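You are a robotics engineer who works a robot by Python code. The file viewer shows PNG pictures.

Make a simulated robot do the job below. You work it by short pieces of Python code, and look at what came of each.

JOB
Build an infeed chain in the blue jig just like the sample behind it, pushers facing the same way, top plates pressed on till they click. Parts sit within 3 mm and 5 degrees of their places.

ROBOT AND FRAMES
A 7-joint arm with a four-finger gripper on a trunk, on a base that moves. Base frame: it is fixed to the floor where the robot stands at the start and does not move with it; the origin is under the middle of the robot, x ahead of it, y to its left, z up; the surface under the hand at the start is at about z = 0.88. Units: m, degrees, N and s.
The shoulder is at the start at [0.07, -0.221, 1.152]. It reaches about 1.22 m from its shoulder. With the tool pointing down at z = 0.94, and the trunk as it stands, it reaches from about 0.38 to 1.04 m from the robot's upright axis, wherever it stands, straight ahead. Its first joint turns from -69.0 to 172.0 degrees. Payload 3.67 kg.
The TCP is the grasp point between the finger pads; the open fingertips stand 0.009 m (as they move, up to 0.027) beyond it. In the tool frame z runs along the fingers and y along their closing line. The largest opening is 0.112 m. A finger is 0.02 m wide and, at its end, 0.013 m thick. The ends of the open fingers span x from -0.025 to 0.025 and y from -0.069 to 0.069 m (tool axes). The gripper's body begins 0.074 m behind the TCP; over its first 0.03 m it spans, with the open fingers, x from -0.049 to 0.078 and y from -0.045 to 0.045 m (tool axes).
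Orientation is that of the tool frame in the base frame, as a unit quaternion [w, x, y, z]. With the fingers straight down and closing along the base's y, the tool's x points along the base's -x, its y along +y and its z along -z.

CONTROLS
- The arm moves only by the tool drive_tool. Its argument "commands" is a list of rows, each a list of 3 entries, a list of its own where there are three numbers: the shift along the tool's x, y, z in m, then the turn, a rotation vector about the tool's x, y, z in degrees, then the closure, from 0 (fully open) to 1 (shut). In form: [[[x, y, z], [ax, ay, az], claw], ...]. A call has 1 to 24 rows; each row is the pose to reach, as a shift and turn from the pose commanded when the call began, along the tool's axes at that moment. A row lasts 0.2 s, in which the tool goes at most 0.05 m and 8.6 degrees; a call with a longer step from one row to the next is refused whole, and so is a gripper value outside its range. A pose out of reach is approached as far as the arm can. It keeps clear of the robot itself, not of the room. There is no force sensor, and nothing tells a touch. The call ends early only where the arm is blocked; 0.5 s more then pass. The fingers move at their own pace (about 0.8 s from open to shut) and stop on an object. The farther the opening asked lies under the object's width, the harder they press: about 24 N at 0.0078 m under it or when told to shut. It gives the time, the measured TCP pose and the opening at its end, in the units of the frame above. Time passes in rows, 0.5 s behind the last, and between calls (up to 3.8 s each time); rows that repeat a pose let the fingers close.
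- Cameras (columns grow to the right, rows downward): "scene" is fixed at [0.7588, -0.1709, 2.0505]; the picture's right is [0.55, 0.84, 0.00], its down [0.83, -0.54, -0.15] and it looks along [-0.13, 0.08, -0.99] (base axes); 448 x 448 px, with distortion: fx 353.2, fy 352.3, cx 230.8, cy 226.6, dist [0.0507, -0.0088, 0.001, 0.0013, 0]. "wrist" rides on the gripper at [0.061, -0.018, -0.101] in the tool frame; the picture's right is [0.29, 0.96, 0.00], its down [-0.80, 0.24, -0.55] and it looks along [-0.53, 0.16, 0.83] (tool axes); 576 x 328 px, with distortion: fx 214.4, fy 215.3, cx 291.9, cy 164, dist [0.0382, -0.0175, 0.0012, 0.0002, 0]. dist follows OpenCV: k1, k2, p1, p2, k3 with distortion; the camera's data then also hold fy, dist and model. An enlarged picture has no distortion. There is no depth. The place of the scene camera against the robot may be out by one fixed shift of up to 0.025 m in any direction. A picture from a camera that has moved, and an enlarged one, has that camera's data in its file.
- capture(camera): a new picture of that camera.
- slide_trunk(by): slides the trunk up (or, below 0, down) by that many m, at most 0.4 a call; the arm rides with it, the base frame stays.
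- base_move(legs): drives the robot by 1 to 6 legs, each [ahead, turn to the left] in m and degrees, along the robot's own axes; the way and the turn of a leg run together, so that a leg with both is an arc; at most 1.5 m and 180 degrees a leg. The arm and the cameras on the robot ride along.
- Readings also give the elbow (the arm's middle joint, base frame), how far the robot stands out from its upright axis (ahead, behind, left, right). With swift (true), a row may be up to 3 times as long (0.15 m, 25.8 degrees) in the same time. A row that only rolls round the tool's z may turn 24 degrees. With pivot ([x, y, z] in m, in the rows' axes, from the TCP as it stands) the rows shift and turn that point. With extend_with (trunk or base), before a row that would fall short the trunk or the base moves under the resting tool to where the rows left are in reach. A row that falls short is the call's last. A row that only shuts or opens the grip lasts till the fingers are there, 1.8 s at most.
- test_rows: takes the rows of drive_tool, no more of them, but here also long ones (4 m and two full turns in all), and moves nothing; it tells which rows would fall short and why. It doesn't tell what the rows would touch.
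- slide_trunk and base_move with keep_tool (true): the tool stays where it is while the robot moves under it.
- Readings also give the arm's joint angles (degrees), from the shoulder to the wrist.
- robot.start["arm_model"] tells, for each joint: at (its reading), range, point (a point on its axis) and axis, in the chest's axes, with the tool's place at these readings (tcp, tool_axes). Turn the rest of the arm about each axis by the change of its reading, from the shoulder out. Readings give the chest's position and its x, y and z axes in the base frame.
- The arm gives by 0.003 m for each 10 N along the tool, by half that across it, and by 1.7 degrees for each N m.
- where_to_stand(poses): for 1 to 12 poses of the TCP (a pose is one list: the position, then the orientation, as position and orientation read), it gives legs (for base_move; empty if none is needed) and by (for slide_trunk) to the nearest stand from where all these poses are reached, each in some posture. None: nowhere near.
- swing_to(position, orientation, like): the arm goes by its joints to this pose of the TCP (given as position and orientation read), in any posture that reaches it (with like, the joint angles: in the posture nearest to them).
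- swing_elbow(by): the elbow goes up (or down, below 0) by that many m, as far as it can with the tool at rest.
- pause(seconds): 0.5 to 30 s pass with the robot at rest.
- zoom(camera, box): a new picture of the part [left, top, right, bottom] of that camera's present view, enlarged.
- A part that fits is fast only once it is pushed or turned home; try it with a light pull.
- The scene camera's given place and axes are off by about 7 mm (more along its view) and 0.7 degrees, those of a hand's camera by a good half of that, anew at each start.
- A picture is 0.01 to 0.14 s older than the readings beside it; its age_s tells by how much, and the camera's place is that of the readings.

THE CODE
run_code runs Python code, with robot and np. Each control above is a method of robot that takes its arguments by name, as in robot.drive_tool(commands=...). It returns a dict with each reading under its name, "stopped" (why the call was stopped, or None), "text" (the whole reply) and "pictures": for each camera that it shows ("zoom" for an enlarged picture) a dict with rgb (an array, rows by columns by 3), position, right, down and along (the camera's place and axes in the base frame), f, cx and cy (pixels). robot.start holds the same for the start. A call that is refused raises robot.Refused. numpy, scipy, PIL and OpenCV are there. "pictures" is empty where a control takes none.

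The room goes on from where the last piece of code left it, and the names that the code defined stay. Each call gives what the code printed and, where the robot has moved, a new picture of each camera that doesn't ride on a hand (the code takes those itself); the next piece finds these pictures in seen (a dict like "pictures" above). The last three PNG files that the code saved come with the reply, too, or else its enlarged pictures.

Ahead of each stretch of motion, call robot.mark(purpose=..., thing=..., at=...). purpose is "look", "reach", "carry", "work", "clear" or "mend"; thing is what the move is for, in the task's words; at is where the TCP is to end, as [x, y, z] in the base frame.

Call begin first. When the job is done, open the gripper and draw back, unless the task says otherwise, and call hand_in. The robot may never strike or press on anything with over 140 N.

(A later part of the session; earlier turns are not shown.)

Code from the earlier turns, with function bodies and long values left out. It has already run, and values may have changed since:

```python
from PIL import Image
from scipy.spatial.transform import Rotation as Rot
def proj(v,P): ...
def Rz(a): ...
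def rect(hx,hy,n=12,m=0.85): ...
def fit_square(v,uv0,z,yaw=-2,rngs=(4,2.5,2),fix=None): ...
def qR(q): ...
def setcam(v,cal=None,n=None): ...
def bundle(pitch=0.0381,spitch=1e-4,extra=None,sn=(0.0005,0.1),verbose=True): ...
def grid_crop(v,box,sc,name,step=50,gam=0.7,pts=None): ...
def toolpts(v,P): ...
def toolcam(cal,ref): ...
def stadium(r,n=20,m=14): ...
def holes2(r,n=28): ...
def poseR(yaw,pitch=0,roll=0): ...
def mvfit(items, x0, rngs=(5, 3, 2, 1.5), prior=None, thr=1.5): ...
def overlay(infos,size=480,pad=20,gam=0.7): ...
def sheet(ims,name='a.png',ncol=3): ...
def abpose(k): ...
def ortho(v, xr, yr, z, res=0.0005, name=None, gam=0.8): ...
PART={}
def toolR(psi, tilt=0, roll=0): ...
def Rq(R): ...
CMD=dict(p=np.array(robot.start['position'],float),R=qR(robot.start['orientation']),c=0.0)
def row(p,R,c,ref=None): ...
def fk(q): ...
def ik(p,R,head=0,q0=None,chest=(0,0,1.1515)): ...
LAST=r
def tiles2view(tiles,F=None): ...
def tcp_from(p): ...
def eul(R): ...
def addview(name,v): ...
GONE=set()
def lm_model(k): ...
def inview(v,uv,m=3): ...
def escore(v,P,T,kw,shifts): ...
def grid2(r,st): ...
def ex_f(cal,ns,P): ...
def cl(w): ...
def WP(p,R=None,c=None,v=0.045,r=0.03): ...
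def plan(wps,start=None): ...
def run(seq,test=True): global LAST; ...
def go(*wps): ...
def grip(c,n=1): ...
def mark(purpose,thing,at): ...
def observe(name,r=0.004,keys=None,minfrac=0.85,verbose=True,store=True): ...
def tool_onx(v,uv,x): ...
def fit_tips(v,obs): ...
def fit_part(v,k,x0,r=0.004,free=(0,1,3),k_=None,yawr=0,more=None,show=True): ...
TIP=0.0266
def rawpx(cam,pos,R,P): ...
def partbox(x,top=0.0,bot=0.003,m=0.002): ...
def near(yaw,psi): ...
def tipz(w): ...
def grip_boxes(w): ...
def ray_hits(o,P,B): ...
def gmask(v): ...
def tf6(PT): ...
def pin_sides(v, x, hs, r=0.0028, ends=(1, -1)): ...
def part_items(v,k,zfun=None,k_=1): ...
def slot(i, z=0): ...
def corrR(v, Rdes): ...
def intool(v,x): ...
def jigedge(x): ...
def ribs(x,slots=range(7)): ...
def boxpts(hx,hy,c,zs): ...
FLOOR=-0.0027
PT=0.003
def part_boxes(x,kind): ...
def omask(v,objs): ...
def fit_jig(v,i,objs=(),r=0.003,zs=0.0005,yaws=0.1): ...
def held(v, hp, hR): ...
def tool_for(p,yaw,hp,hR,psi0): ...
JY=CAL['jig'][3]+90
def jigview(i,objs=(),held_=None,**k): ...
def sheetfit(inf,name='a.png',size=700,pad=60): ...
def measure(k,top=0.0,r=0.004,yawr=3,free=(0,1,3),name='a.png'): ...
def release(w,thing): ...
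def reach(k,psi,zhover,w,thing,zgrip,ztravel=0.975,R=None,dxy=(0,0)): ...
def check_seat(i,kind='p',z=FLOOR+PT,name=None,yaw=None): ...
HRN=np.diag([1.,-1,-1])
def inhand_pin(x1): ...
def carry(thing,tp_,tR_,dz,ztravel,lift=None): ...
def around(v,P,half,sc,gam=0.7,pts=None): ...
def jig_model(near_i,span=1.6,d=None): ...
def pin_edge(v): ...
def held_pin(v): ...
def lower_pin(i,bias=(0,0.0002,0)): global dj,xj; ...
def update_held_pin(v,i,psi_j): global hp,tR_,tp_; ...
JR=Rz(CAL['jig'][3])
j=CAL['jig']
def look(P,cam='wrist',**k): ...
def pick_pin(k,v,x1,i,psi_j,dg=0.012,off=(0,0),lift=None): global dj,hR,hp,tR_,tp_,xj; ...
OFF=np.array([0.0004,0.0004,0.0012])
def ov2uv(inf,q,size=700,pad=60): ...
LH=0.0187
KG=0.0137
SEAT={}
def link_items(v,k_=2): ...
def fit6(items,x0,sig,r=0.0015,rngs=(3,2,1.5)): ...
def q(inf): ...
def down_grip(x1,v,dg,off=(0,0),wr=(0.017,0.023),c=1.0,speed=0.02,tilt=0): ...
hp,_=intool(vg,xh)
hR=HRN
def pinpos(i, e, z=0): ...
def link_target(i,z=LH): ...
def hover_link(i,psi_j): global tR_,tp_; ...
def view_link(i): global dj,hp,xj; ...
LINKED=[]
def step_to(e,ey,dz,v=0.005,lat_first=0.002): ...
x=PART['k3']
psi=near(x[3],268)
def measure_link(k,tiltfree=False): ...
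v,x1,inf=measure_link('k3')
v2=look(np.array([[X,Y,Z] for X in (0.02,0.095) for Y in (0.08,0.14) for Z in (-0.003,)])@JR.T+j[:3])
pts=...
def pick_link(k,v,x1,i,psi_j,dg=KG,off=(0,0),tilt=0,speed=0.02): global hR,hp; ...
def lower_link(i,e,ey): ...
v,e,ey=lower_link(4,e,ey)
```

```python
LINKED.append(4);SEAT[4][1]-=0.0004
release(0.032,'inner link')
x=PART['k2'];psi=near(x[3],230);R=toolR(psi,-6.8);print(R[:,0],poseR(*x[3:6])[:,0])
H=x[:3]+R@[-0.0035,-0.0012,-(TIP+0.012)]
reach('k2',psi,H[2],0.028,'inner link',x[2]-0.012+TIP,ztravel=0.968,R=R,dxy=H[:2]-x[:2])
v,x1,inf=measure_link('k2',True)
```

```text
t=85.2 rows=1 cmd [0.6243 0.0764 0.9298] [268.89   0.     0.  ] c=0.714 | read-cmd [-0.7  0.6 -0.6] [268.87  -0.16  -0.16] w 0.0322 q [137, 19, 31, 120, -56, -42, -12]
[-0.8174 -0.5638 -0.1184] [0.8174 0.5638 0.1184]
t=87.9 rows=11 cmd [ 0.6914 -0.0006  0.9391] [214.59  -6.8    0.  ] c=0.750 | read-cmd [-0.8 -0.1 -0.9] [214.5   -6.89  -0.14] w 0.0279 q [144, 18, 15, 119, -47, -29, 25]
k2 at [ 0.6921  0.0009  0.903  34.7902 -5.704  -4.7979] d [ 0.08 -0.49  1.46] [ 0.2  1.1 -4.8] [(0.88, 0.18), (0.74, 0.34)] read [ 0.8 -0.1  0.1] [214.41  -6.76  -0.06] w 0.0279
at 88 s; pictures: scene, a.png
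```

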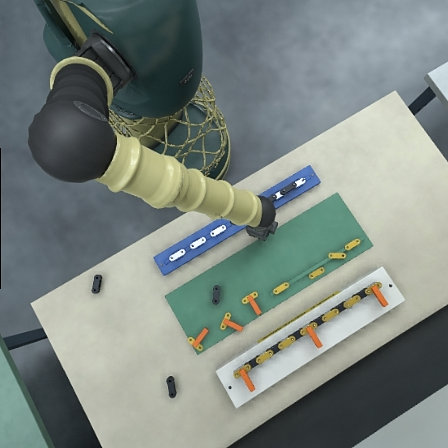

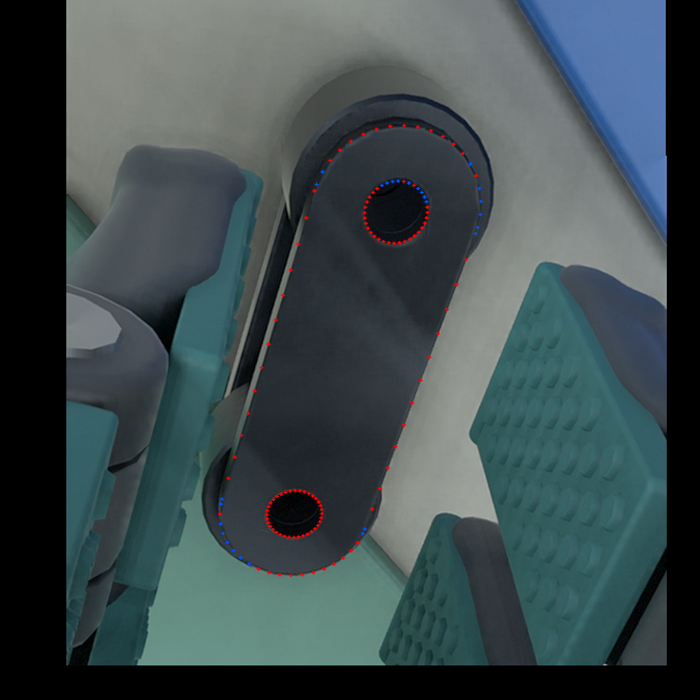

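```python
x1,inf=fit6(link_items(v),np.r_[x1[:4],-6.8,-5.0],[.01,.01,.001,5,0.3,0.3],r=0.001);print(x1,q(inf))
R=poseR(*x1[3:6])@Rz(180)@HRN; print(eul(R))
dg=0.012;off=(-0.0032,-0.0012)
go(WP(x1[:3]+R@[off[0],off[1],-(TIP+0.005)]-OFF,R,v=0.012,r=0.003),WP(x1[:3]+R@[off[0],off[1],-(TIP-dg)]-OFF,R,v=0.012)); grip(1.0)
assert 0.019<LAST['grip_width']<0.023
hp=np.array([-off[0],0,TIP-dg]);hR=HRN
vg=look(partbox(x1));vg['w']=LAST['grip_width']
xh,inf=fit6(link_items(vg),held(vg,hp,hR),[.003,.001,.002,1,2,1]);a,b=intool(vg,xh);print('in hand',np.round(a*1e3,2),np.round(Rot.from_matrix(HRN.T@b).as_euler('ZYX',degrees=True),2),q(inf))
sheetfit(inf,'b.png',600,30); assert np.abs(a-hp).max()<0.002; hp=a;GONE.add('k2')
hover_link(3,268); v,e,ey=view_link(3)
xh,inf=fit6(link_items(v),held(v,hp,hR),[.003,.001,.002,1,3,3]);a,b=intool(v,xh);print('in hand free',np.round(a*1e3,2),np.round(Rot.from_matrix(HRN.T@b).as_euler('ZYX',degrees=True),2),q(inf))
```

```text
[ 0.6921  0.0009  0.903  34.7929 -5.6856 -5.0002] [(0.88, 0.17), (0.74, 0.36)]
[214.7929  -5.6856   5.0002]
t=89.0 rows=3 cmd [0.6931 0.0015 0.9167] [214.79  -5.69   5.  ] c=0.750 | read-cmd [-0.7  1.8  0.5] [214.87  -5.6    5.13] w 0.0279 q [142, 11, 13, 119, -49, -27, 29]
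t=89.5 rows=1 cmd [0.6931 0.0015 0.9167] [214.79  -5.69   5.  ] c=1.000 | read-cmd [-0.4  1.3  0.2] [214.87  -5.6    5.13] w 0.0201 q [142, 11, 13, 119, -49, -27, 29]
in hand [ 3.71 -0.2  14.47] [ 0.13  0.66 -0.18] [(0.89, 0.19), (0.63, 0.4)]
target [0.622  0.0019 0.9152] 87.49469036006678 0.038003958287610384
t=92.1 rows=11 cmd [0.6216 0.0052 0.958 ] [267.49   0.     0.  ] c=1.000 | read-cmd [ 0.2 -0.5 -0.7] [267.57  -0.08  -0.24] w 0.0201 q [143, 26, 26, 124, -57, -44, -16]
held [ 3.91 -0.32 14.  ] [ 0.3 -0.   0. ] [(0.71, 0.39), (0.51, 0.43)]
jig d [-0.49  0.49  1.33] 0.22 [(0.99, 0.32)] 120 | real-cmd [ 0.89 -0.09 -0.13] read [0.9 0.2 0.1] [267.45   0.03  -0.24]
near plate vs scene estimate [-0.08 -0.23] 0.29 [(0.6, 0.34)]
to go [ -0.58   0.58 -28.64] yaw -0.25
in hand free [ 3.7  -0.21 14.55] [ 0.14  0.76 -0.27] [(0.69, 0.35), (0.54, 0.41)]
at 92 s; pictures: scene, b.png, a.png
```

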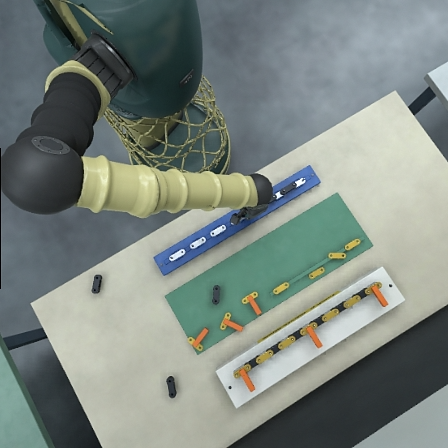

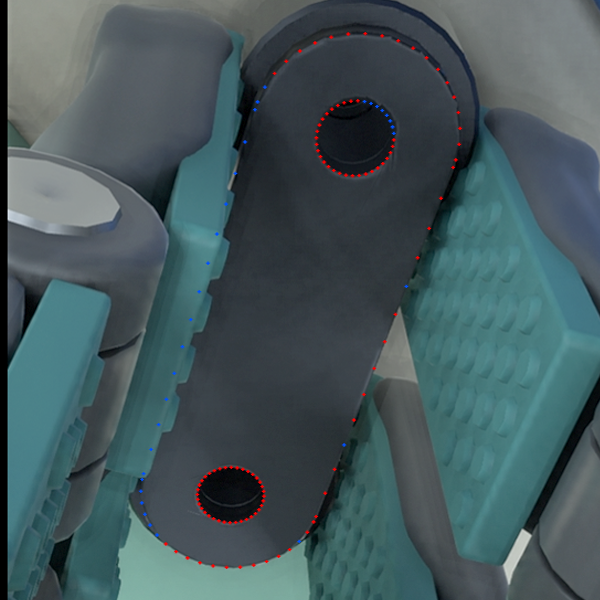

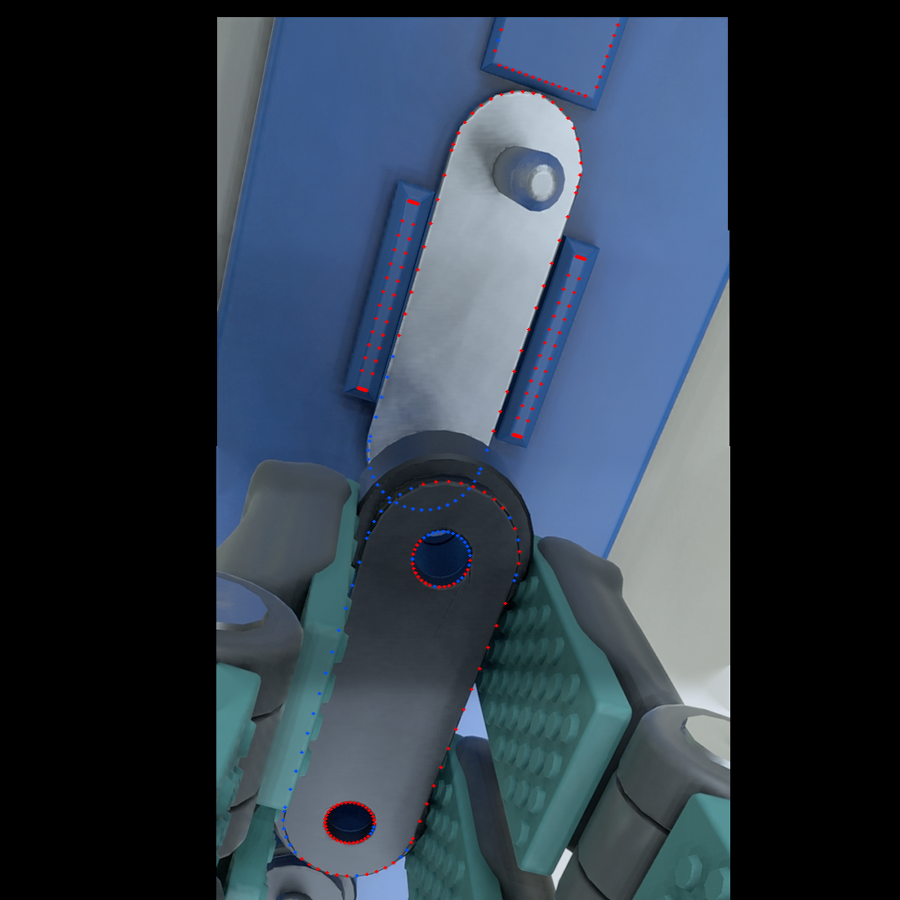

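```python
v,e,ey=lower_link(3,e*[0.7,0.7,1]+[0,0,0.0003],0)
```

```text
t=93.4 rows=4 cmd [0.621  0.0056 0.929 ] [267.49   0.     0.  ] c=1.000 | read-cmd [ 0.4 -0.1  1.8] [267.41   0.16   0.  ] w 0.0207 q [141, 25, 25, 124, -59, -41, -14]
held [ 4.29 -0.47 13.48] [ 0.09 -0.    0.  ] [(0.43, 0.31), (0.49, 0.44)]
jig d [-0.29  0.28 -0.67] -0.0 [(0.94, 0.38)] 107 | real-cmd [0.69 0.12 1.87] read [0.5 0.3 1.4] [267.42   0.18  -0.03]
near plate vs scene estimate [-0.43  0.39] 0.81 [(0.53, 0.31)]
to go [-0.14  0.7  -2.13] yaw -0.02
at 93 s; pictures: scene, a.png, b.png
```

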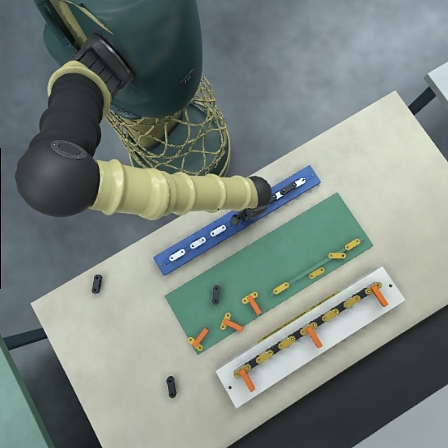

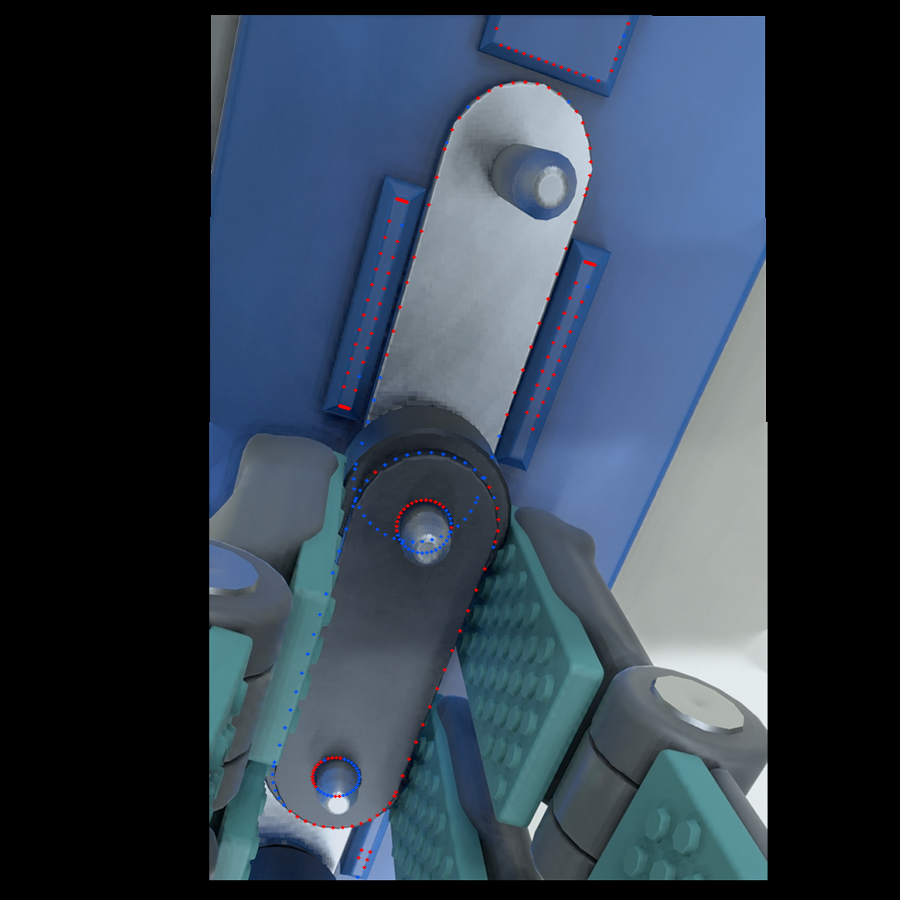

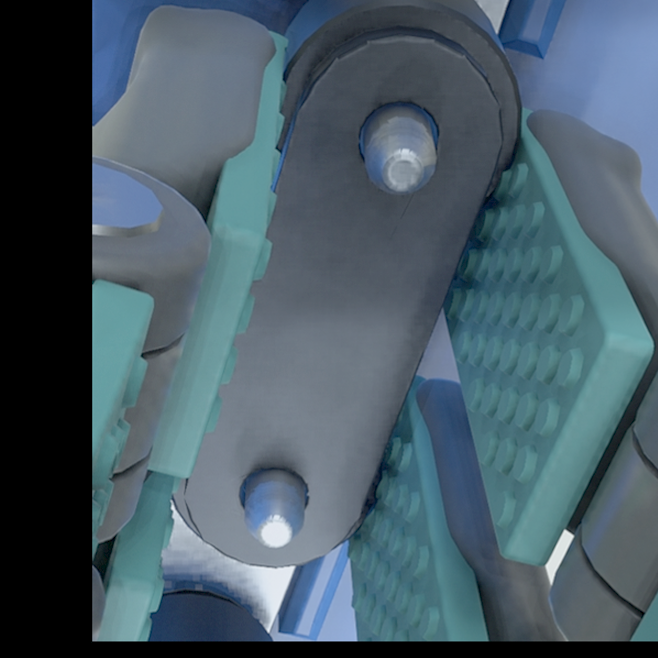

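```python
LINKED.append(3)
release(0.032,'inner link')
x=PART['k1'];psi=near(x[3],290)
reach('k1',psi,x[2]+0.012+TIP,0.034,'inner link',x[2]-KG+TIP,ztravel=0.968)
v,x1,inf=measure_link('k1')
def jig_picture(i0,i1,name='c.png',z=0.915):
    s=look(np.array([slot(i)+[a,b,0.02] for i in (i0,i1) for a in (-.03,.065) for b in (-.035,.035)]),'scene')
    ortho(s,(0.575,0.70),(slot(i0)[1]-0.045,slot(i1)[1]+0.045),z,0.0003,name); return s
s=jig_picture(2,6)
```

```text
t=94.2 rows=1 cmd [0.621  0.0056 0.929 ] [267.49   0.     0.  ] c=0.714 | read-cmd [-0.3  1.4 -0.6] [267.41   0.32   0.01] w 0.0325 q [141, 25, 25, 124, -59, -41, -13]
t=97.0 rows=11 cmd [ 0.7849 -0.2286  0.9418] [323.38   0.     0.  ] c=0.696 | read-cmd [-0.6  0.6 -0.7] [323.38  -0.11  -0.04] w 0.0342 q [140, 53, 23, 107, -67, -62, -96]
k1 at [  0.7854  -0.2276   0.9058 -36.5456  -0.      -0.    ] d [0.05 0.58 1.4 ] [ 0.07 -0.   -0.  ] [(0.86, 0.34), (0.91, 0.46)] read [ 0.6  0.6 -1.1] [323.41  -0.2   -0.04] w 0.0342
at 97 s; pictures: scene, a.png, c.png
```

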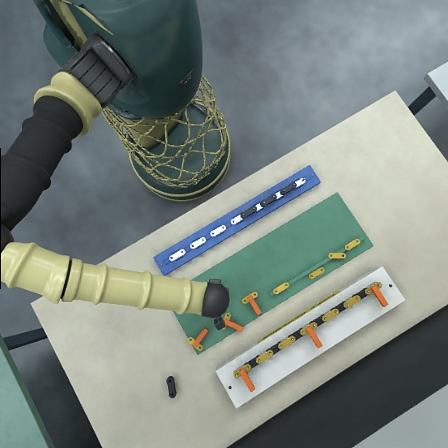

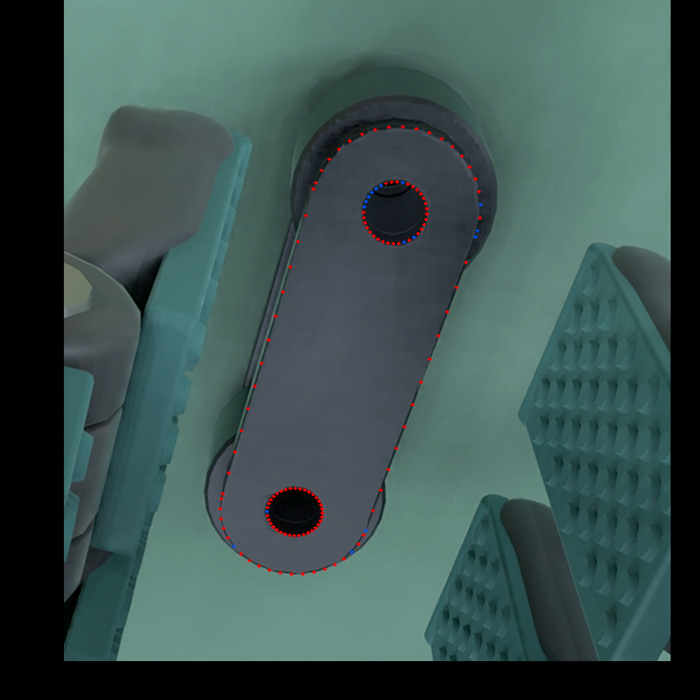

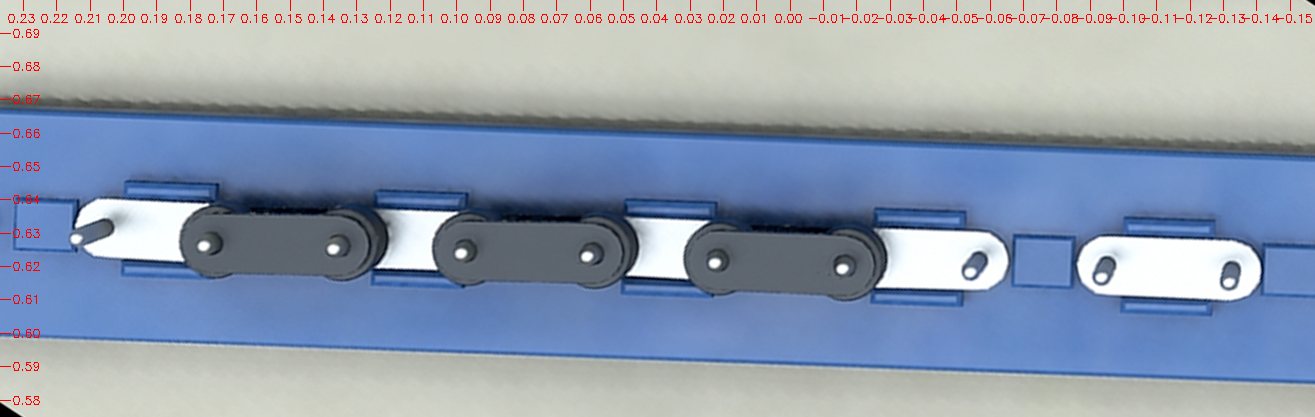

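```python
def refit_seat(s,i):
    objs=[(np.r_[slot(n+.5,FLOOR+PT+LH),JY,0,0],'k') for n in LINKED]
    x,inf=fit6([(s,tf6(stadium(0.00885)),dict(mask=omask(s,objs)))],SEAT[i],[.002,.002,1e-6,1,1e-3,1e-3],r=0.001)
    print('seat',i,'moved',np.round((x-SEAT[i])[:2]*1e3,2),round(x[3]-SEAT[i][3],2),q(inf)); return x
SEAT[3]=refit_seat(s,3);refit_seat(s,2);SEAT[6]=refit_seat(s,6)
print(LAST['elbow'])
v,e,ey=pick_link('k1',v,x1,2,268)
```

```text
seat 3 moved [-0.41  0.58] 0.31 [(0.59, 0.16)]
seat 2 moved [ 0.1  -0.03] 0.08 [(1.0, 0.18)]
seat 6 moved [ 0.31 -0.01] -0.73 [(0.47, 0.14)]
[0.4675, -0.5201, 1.3784]
t=98.0 rows=2 cmd [ 0.785  -0.228   0.9175] [323.43   0.     0.  ] c=0.696 | read-cmd [ 0.  -0.4 -0.5] [323.38  -0.07  -0.14] w 0.0342 q [138, 52, 22, 106, -68, -59, -96]
t=98.5 rows=1 cmd [ 0.785  -0.228   0.9175] [323.43   0.     0.  ] c=1.000 | read-cmd [-0.5 -0.4 -0.1] [323.38  -0.07  -0.14] w 0.0209 q [138, 52, 22, 107, -68, -59, -96]
in hand [ 0.69  0.14 13.24] [-0.13  0.    0.  ] [(0.86, 0.32), (0.63, 0.35)]
target [ 0.6186 -0.0741  0.9152] 87.79750601962786 0.03908380838206779
t=101.3 rows=11 cmd [ 0.6184 -0.0739  0.9568] [267.8   0.    0. ] c=1.000 | read-cmd [-1.   1.  -0.6] [267.73  -0.24   0.08] w 0.0209 q [147, 35, 21, 128, -63, -46, -18]
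held [ 0.72  0.11 13.2 ] [ 0.01  0.   -0.  ] [(0.69, 0.35), (0.51, 0.4)]
jig d [ 0.18 -0.64  0.93] 0.12 [(0.99, 0.3)] 124 | real-cmd [0.22 1.04 0.27] read [1.2 0.9 0.3] [267.72  -0.16   0.03]
near plate vs scene estimate [ 0.17 -0.17] 0.12 [(0.59, 0.36)]
to go [  0.23  -0.74 -28.62] yaw 0.06
at 101 s; pictures: scene, b.png, a.png
```

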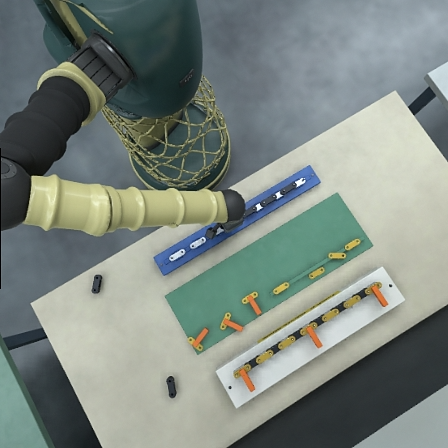

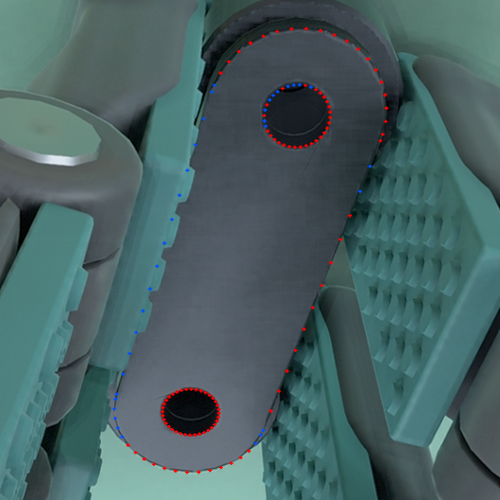

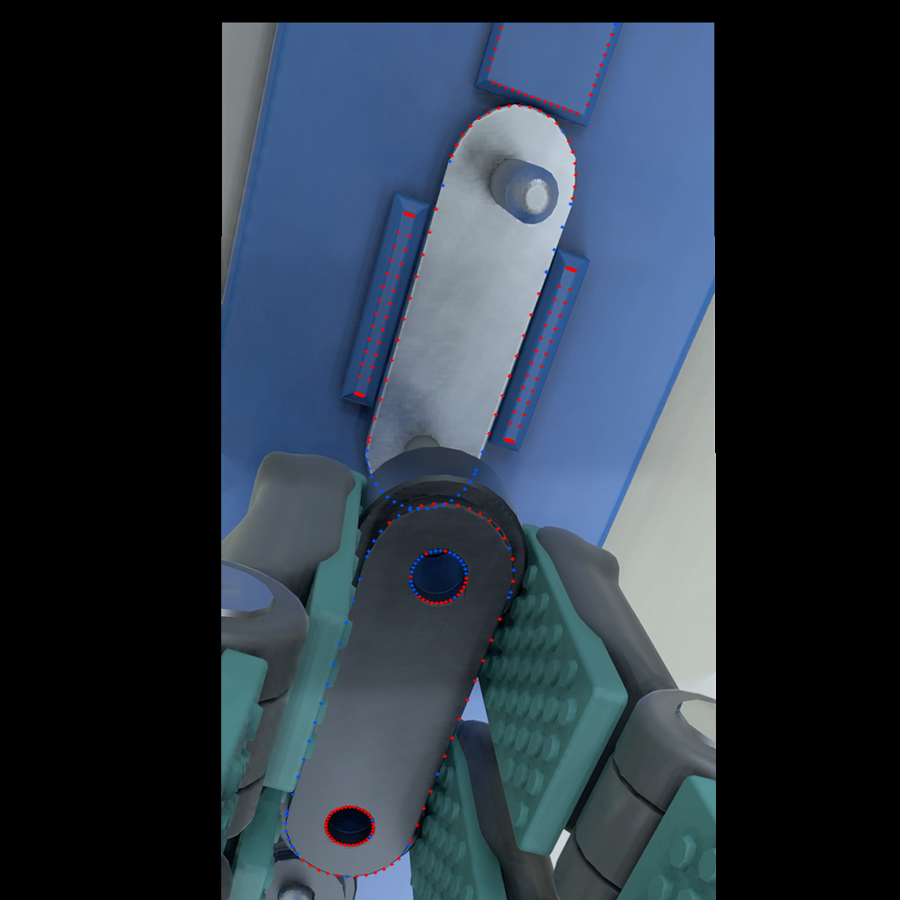

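```python
v,e,ey=lower_link(2,e+[0,0.0002,0],0)
```

```text
t=102.5 rows=4 cmd [ 0.6184 -0.0744  0.9274] [267.8   0.    0. ] c=1.000 | read-cmd [0.2 1.1 0.8] [267.73  -0.24   0.08] w 0.0209 q [144, 34, 20, 128, -65, -43, -17]
held [ 0.89 -0.15 12.86] [ 0.11  0.   -0.  ] [(0.4, 0.38), (0.54, 0.37)]
jig d [-0.72 -0.02  0.07] -0.07 [(0.95, 0.36)] 112 | real-cmd [1.12 0.42 1.13] read [2.3 0.5 1.2] [267.68  -0.22   0.02]
near plate vs scene estimate [0.3  0.05] -0.16 [(0.46, 0.36)]
to go [-0.89  0.71 -0.49] yaw 0.02
at 103 s; pictures: scene, a.png, b.png
```

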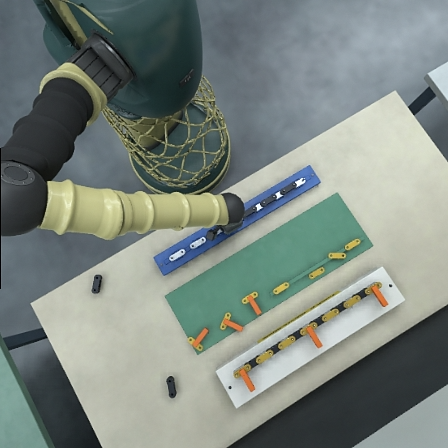

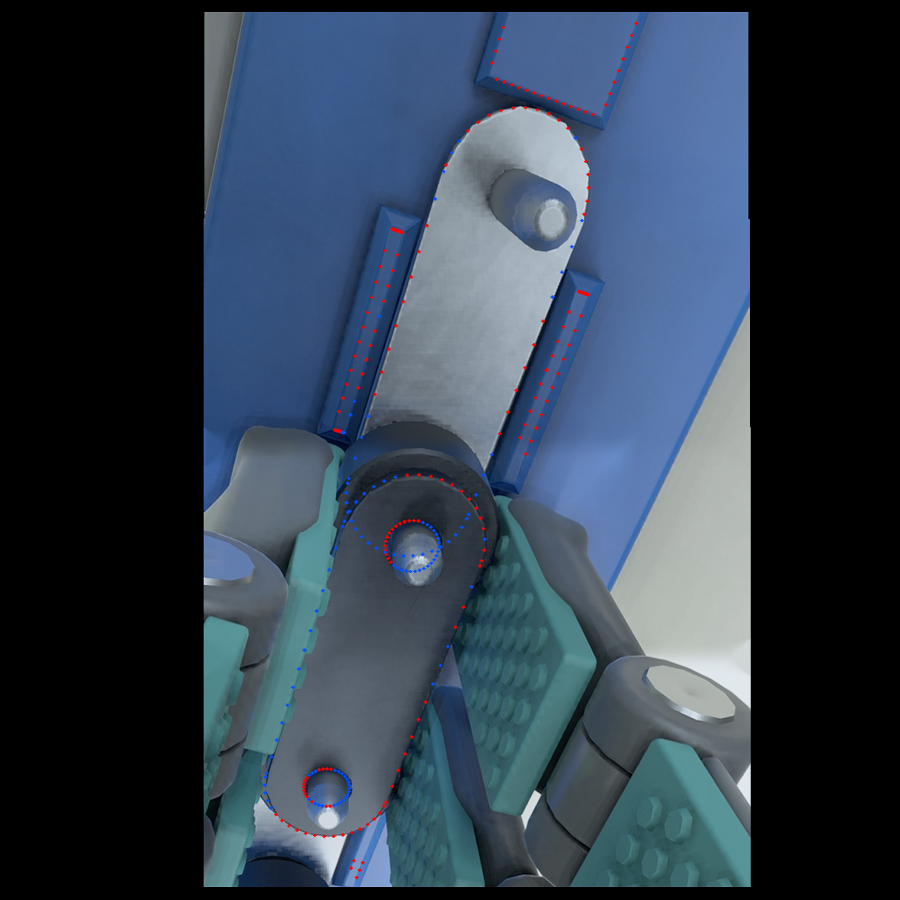

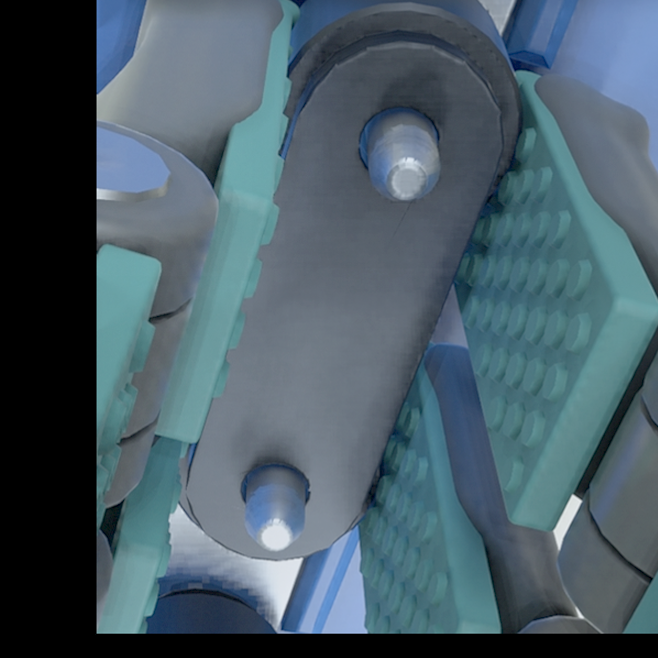

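```python
LINKED.append(2)
release(0.032,'inner link')
x=PART['k5'];psi=near(x[3],300)
reach('k5',psi,x[2]+0.012+TIP,0.034,'inner link',x[2]-KG+TIP,ztravel=0.972)
v,x1,inf=measure_link('k5');print(LAST['elbow'])
s=jig_picture(0,3)
for i in (0,1,2): x=refit_seat(s,i)
```

```text
t=103.2 rows=1 cmd [ 0.6184 -0.0744  0.9274] [267.8   0.    0. ] c=0.714 | read-cmd [-0.   1.   0.3] [267.73  -0.24  -0.09] w 0.0324 q [144, 34, 20, 128, -65, -43, -17]
t=106.9 rows=16 cmd [ 0.9397 -0.4897  0.9358] [339.21   0.     0.  ] c=0.696 | read-cmd [ 0.2 -1.3 -0.5] [339.02  -0.11  -0.02] w 0.0337 q [128, 59, 27, 70, -61, -71, -148]
k5 at [  0.9406  -0.4888   0.8994 -20.7955  -0.      -0.    ] d [0.49 0.52 0.93] [-0. -0. -0.] [(0.78, 0.37), (0.75, 0.43)] read [ 1.2 -1.   0.2] [339.07  -0.07  -0.08] w 0.0337
[0.4832, -0.5451, 1.301]
seat 0 moved [-0.05  0.01] -0.03 [(1.0, 0.17)]
seat 1 moved [0.11 0.07] 0.02 [(1.0, 0.18)]
seat 2 moved [0.25 0.18] -0.19 [(0.59, 0.2)]
at 107 s; pictures: scene, a.png, c.png
```

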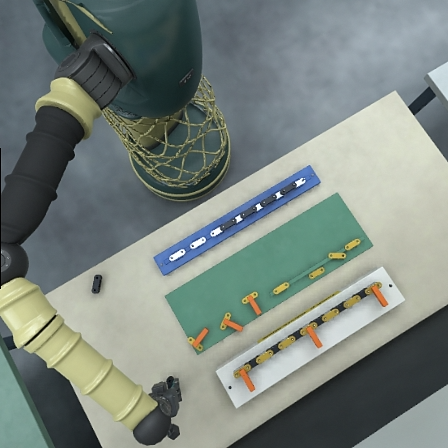

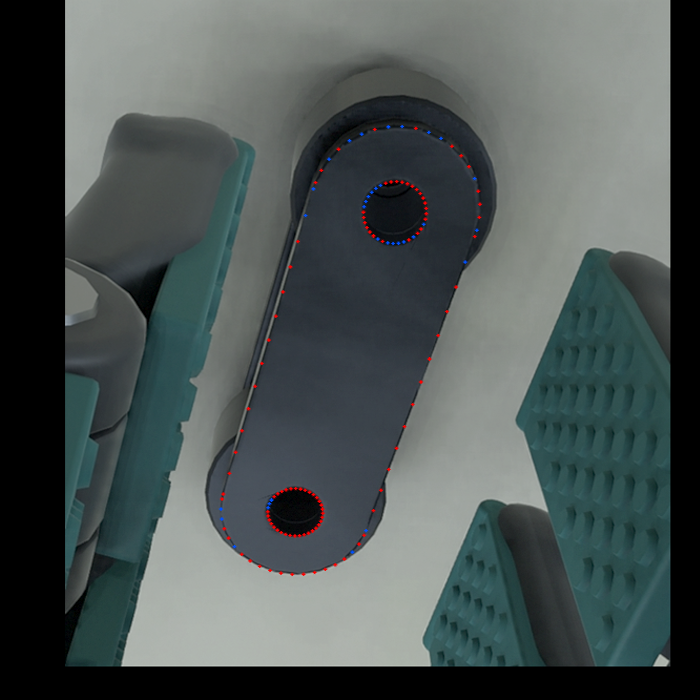

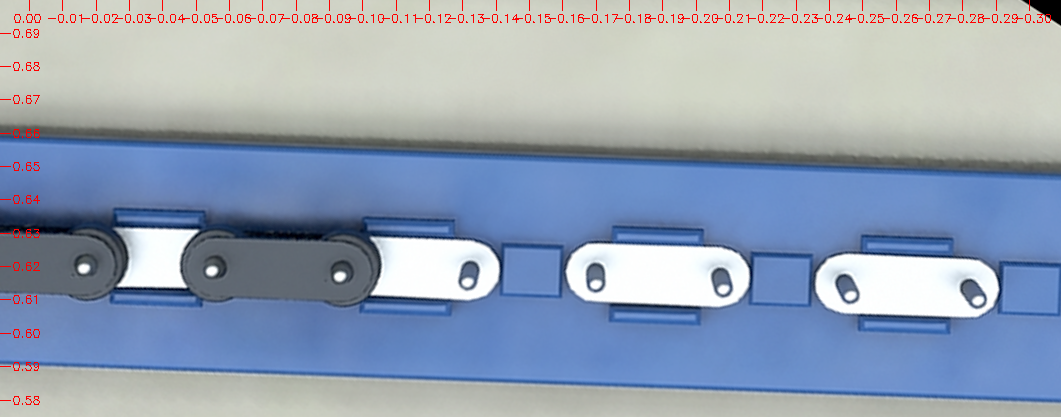

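```python
SEAT[2]=refit_seat(s,2)
v,e,ey=pick_link('k5',v,x1,1,268)
```

```text
seat 2 moved [0.25 0.18] -0.19 [(0.59, 0.2)]
t=108.5 rows=2 cmd [ 0.9402 -0.4892  0.9111] [339.34   0.     0.  ] c=0.696 | read-cmd [ 0.9 -0.1 -0.3] [338.91  -0.13   0.09] w 0.0337 q [126, 58, 27, 70, -60, -68, -148]
t=109.1 rows=1 cmd [ 0.9402 -0.4892  0.9111] [339.34   0.     0.  ] c=1.000 | read-cmd [-0.7  1.1  0.2] [339.49  -0.25   0.07] w 0.0208 q [126, 59, 27, 70, -60, -68, -149]
in hand [ 0.34  0.06 13.9 ] [-0.28 -0.    0.  ] [(0.92, 0.35), (0.56, 0.43)]
target [ 0.6161 -0.1507  0.9152] 88.77815137665586 0.038280545321766876
t=112.6 rows=15 cmd [ 0.6158 -0.1508  0.9574] [268.78   0.     0.  ] c=1.000 | read-cmd [ 0.5  0.2 -0.3] [268.7   -0.08  -0.08] w 0.0202 q [152, 45, 15, 130, -68, -52, -23]
held [ 0.38  0.04 13.81] [-0.06  0.    0.  ] [(0.71, 0.36), (0.56, 0.4)]
jig d [-0.8   0.26  0.  ] 0.15 [(0.99, 0.33)] 128 | real-cmd [1.2  0.14 1.2 ] read [1.6 0.9 1.1] [268.78  -0.07  -0.02]
near plate vs scene estimate [ 0.21 -0.07] 0.17 [(0.59, 0.39)]
to go [ -0.72   0.25 -29.58] yaw 0.06
at 113 s; pictures: scene, b.png, a.png
```

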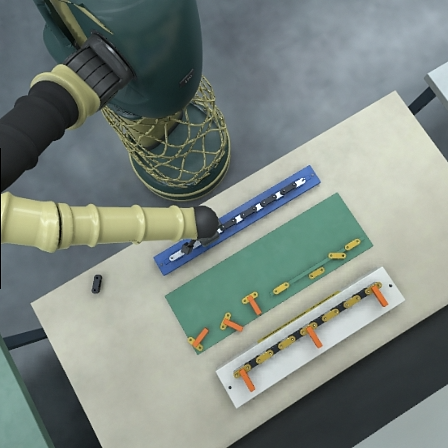

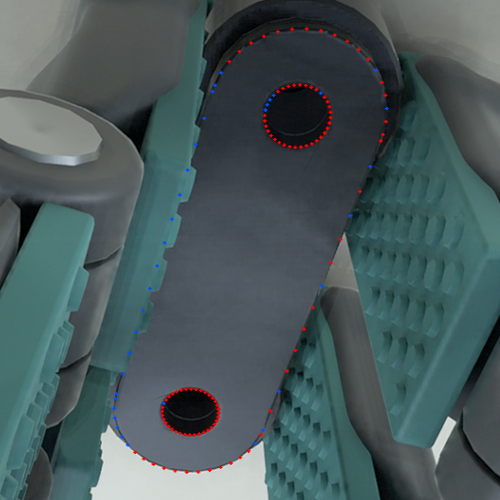

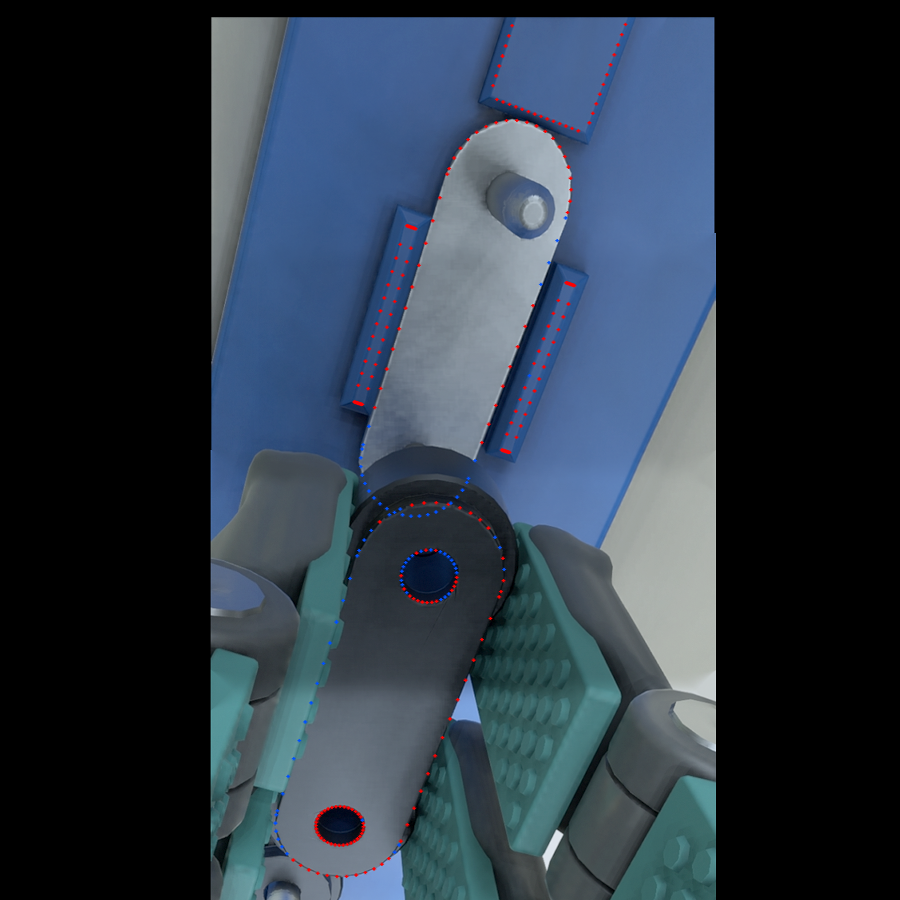

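```python
v,e,ey=lower_link(1,e+[0.0001,0,0.0004],0)
```

```text
t=113.7 rows=4 cmd [ 0.615  -0.1505  0.9275] [268.78   0.     0.  ] c=1.000 | read-cmd [0.3 0.3 1.5] [268.7   -0.08   0.08] w 0.0202 q [149, 45, 14, 130, -71, -49, -21]
held [ 0.92 -0.05 13.35] [0.21 0.   0.  ] [(0.39, 0.44), (0.4, 0.49)]
jig d [-0.   -0.18 -0.29] 0.02 [(0.98, 0.35)] 114 | real-cmd [0.4  0.58 1.49] read [1.1 0.4 2. ] [268.79   0.04   0.11]
near plate vs scene estimate [-0.21  0.03] 1.05 [(0.47, 0.32)]
to go [ 0.58  0.19 -0.46] yaw -0.22
at 114 s; pictures: scene, a.png, b.png
```

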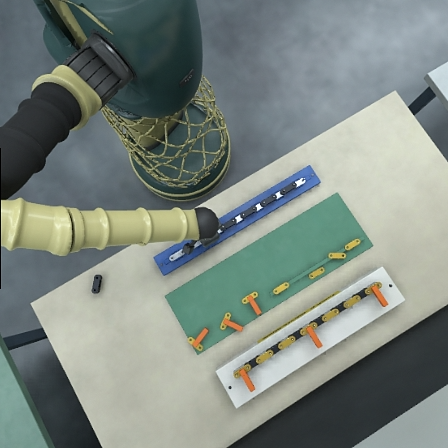

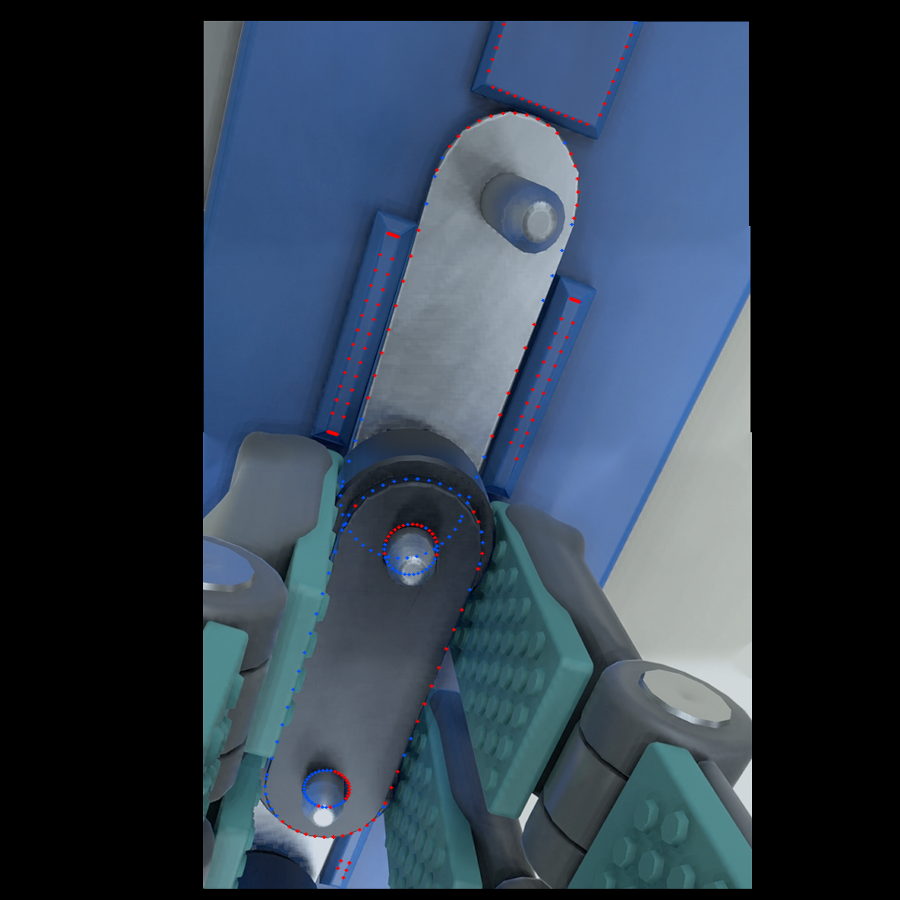

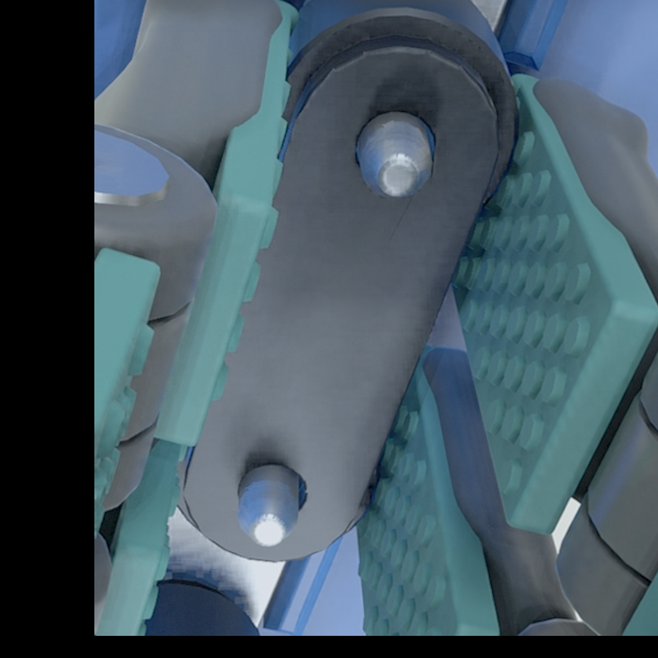

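```python
LINKED.append(1)
release(0.032,'inner link')
x=PART['k4'];psi=near(x[3],300)
reach('k4',psi,x[2]+0.012+TIP,0.034,'inner link',x[2]-KG+TIP,ztravel=0.972)
v,x1,inf=measure_link('k4');print(LAST['elbow'])
s=jig_picture(0,2)
for i in (0,1): SEAT[i]=refit_seat(s,i)
```

```text
t=114.2 rows=1 cmd [ 0.615  -0.1505  0.9275] [268.78   0.     0.  ] c=0.714 | read-cmd [ 0.5 -0.2  1. ] [268.7   -0.24   0.08] w 0.0323 q [149, 45, 14, 130, -71, -49, -21]
t=118.7 rows=13 cmd [ 0.5491 -0.5257  0.9358] [319.67   0.     0.  ] c=0.696 | read-cmd [ 0.1  0.7 -0. ] [319.61   0.22   0.08] w 0.0331 q [167, 30, -48, 124, -21, -26, -159]
k4 at [  0.5498  -0.5259   0.8981 -40.2651  -0.      -0.    ] d [ 0.27 -0.58 -0.32] [ 0.06 -0.   -0.  ] [(0.93, 0.33), (0.68, 0.44)] read [0.5 1.1 1.9] [319.66   0.16   0.06] w 0.0331
[0.3223, -0.4314, 1.5716]
seat 0 moved [-0.02 -0.01] -0.0 [(1.0, 0.18)]
seat 1 moved [-0.23  0.14] 0.56 [(0.59, 0.19)]
at 119 s; pictures: scene, a.png, c.png
```

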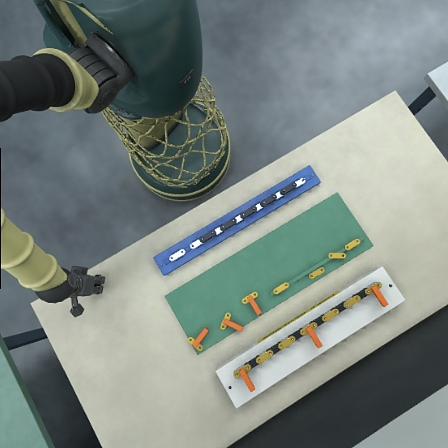

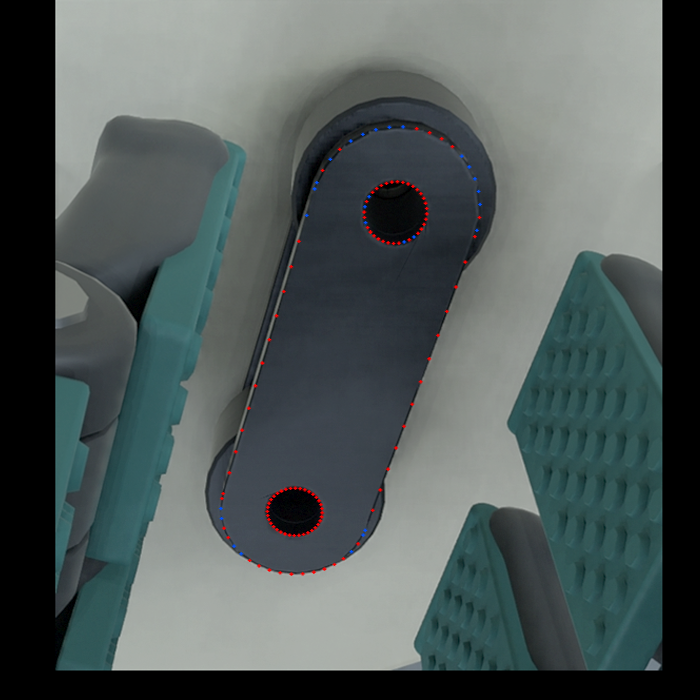

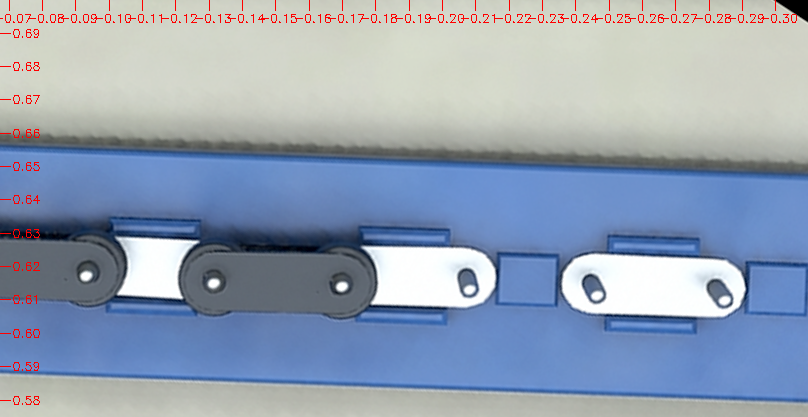

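```python
v,e,ey=pick_link('k4',v,x1,0,268)
```

```text
t=119.7 rows=2 cmd [ 0.5494 -0.5263  0.9098] [319.74   0.     0.  ] c=0.696 | read-cmd [-0.7  0.1 -0. ] [319.65   0.     0.  ] w 0.0331 q [164, 32, -48, 124, -21, -23, -159]
t=121.2 rows=1 cmd [ 0.5494 -0.5263  0.9098] [319.74   0.     0.  ] c=1.000 | read-cmd [-1.4  0.5  0.1] [319.65   0.     0.  ] w 0.0208 q [164, 32, -48, 124, -21, -23, -159]
in hand [ 0.59  0.13 12.17] [-0.18  0.    0.  ] [(0.97, 0.22), (0.53, 0.38)]
target [ 0.6134 -0.2267  0.9152] 87.32430580272433 0.037952882798739755
t=123.9 rows=11 cmd [ 0.6131 -0.2265  0.9557] [267.32   0.     0.  ] c=1.000 | read-cmd [-1.   0.2  0.4] [267.49  -0.     0.16] w 0.0201 q [153, 2, -21, 131, 19, -24, -109]
held [ 0.59  0.08 12.23] [0.2 0.  0. ] [(0.82, 0.4), (0.57, 0.39)]
jig d [-0.14  0.05  1.01] 0.21 [(1.0, 0.33)] 126 | real-cmd [0.54 0.35 0.19] read [1.2 0.1 0.1] [267.5    0.05   0.11]
near plate vs scene estimate [ 0.05 -0.05] 0.23 [(0.62, 0.34)]
to go [ -0.19   0.04 -28.43] yaw -0.38
at 124 s; pictures: scene, b.png, a.png
```

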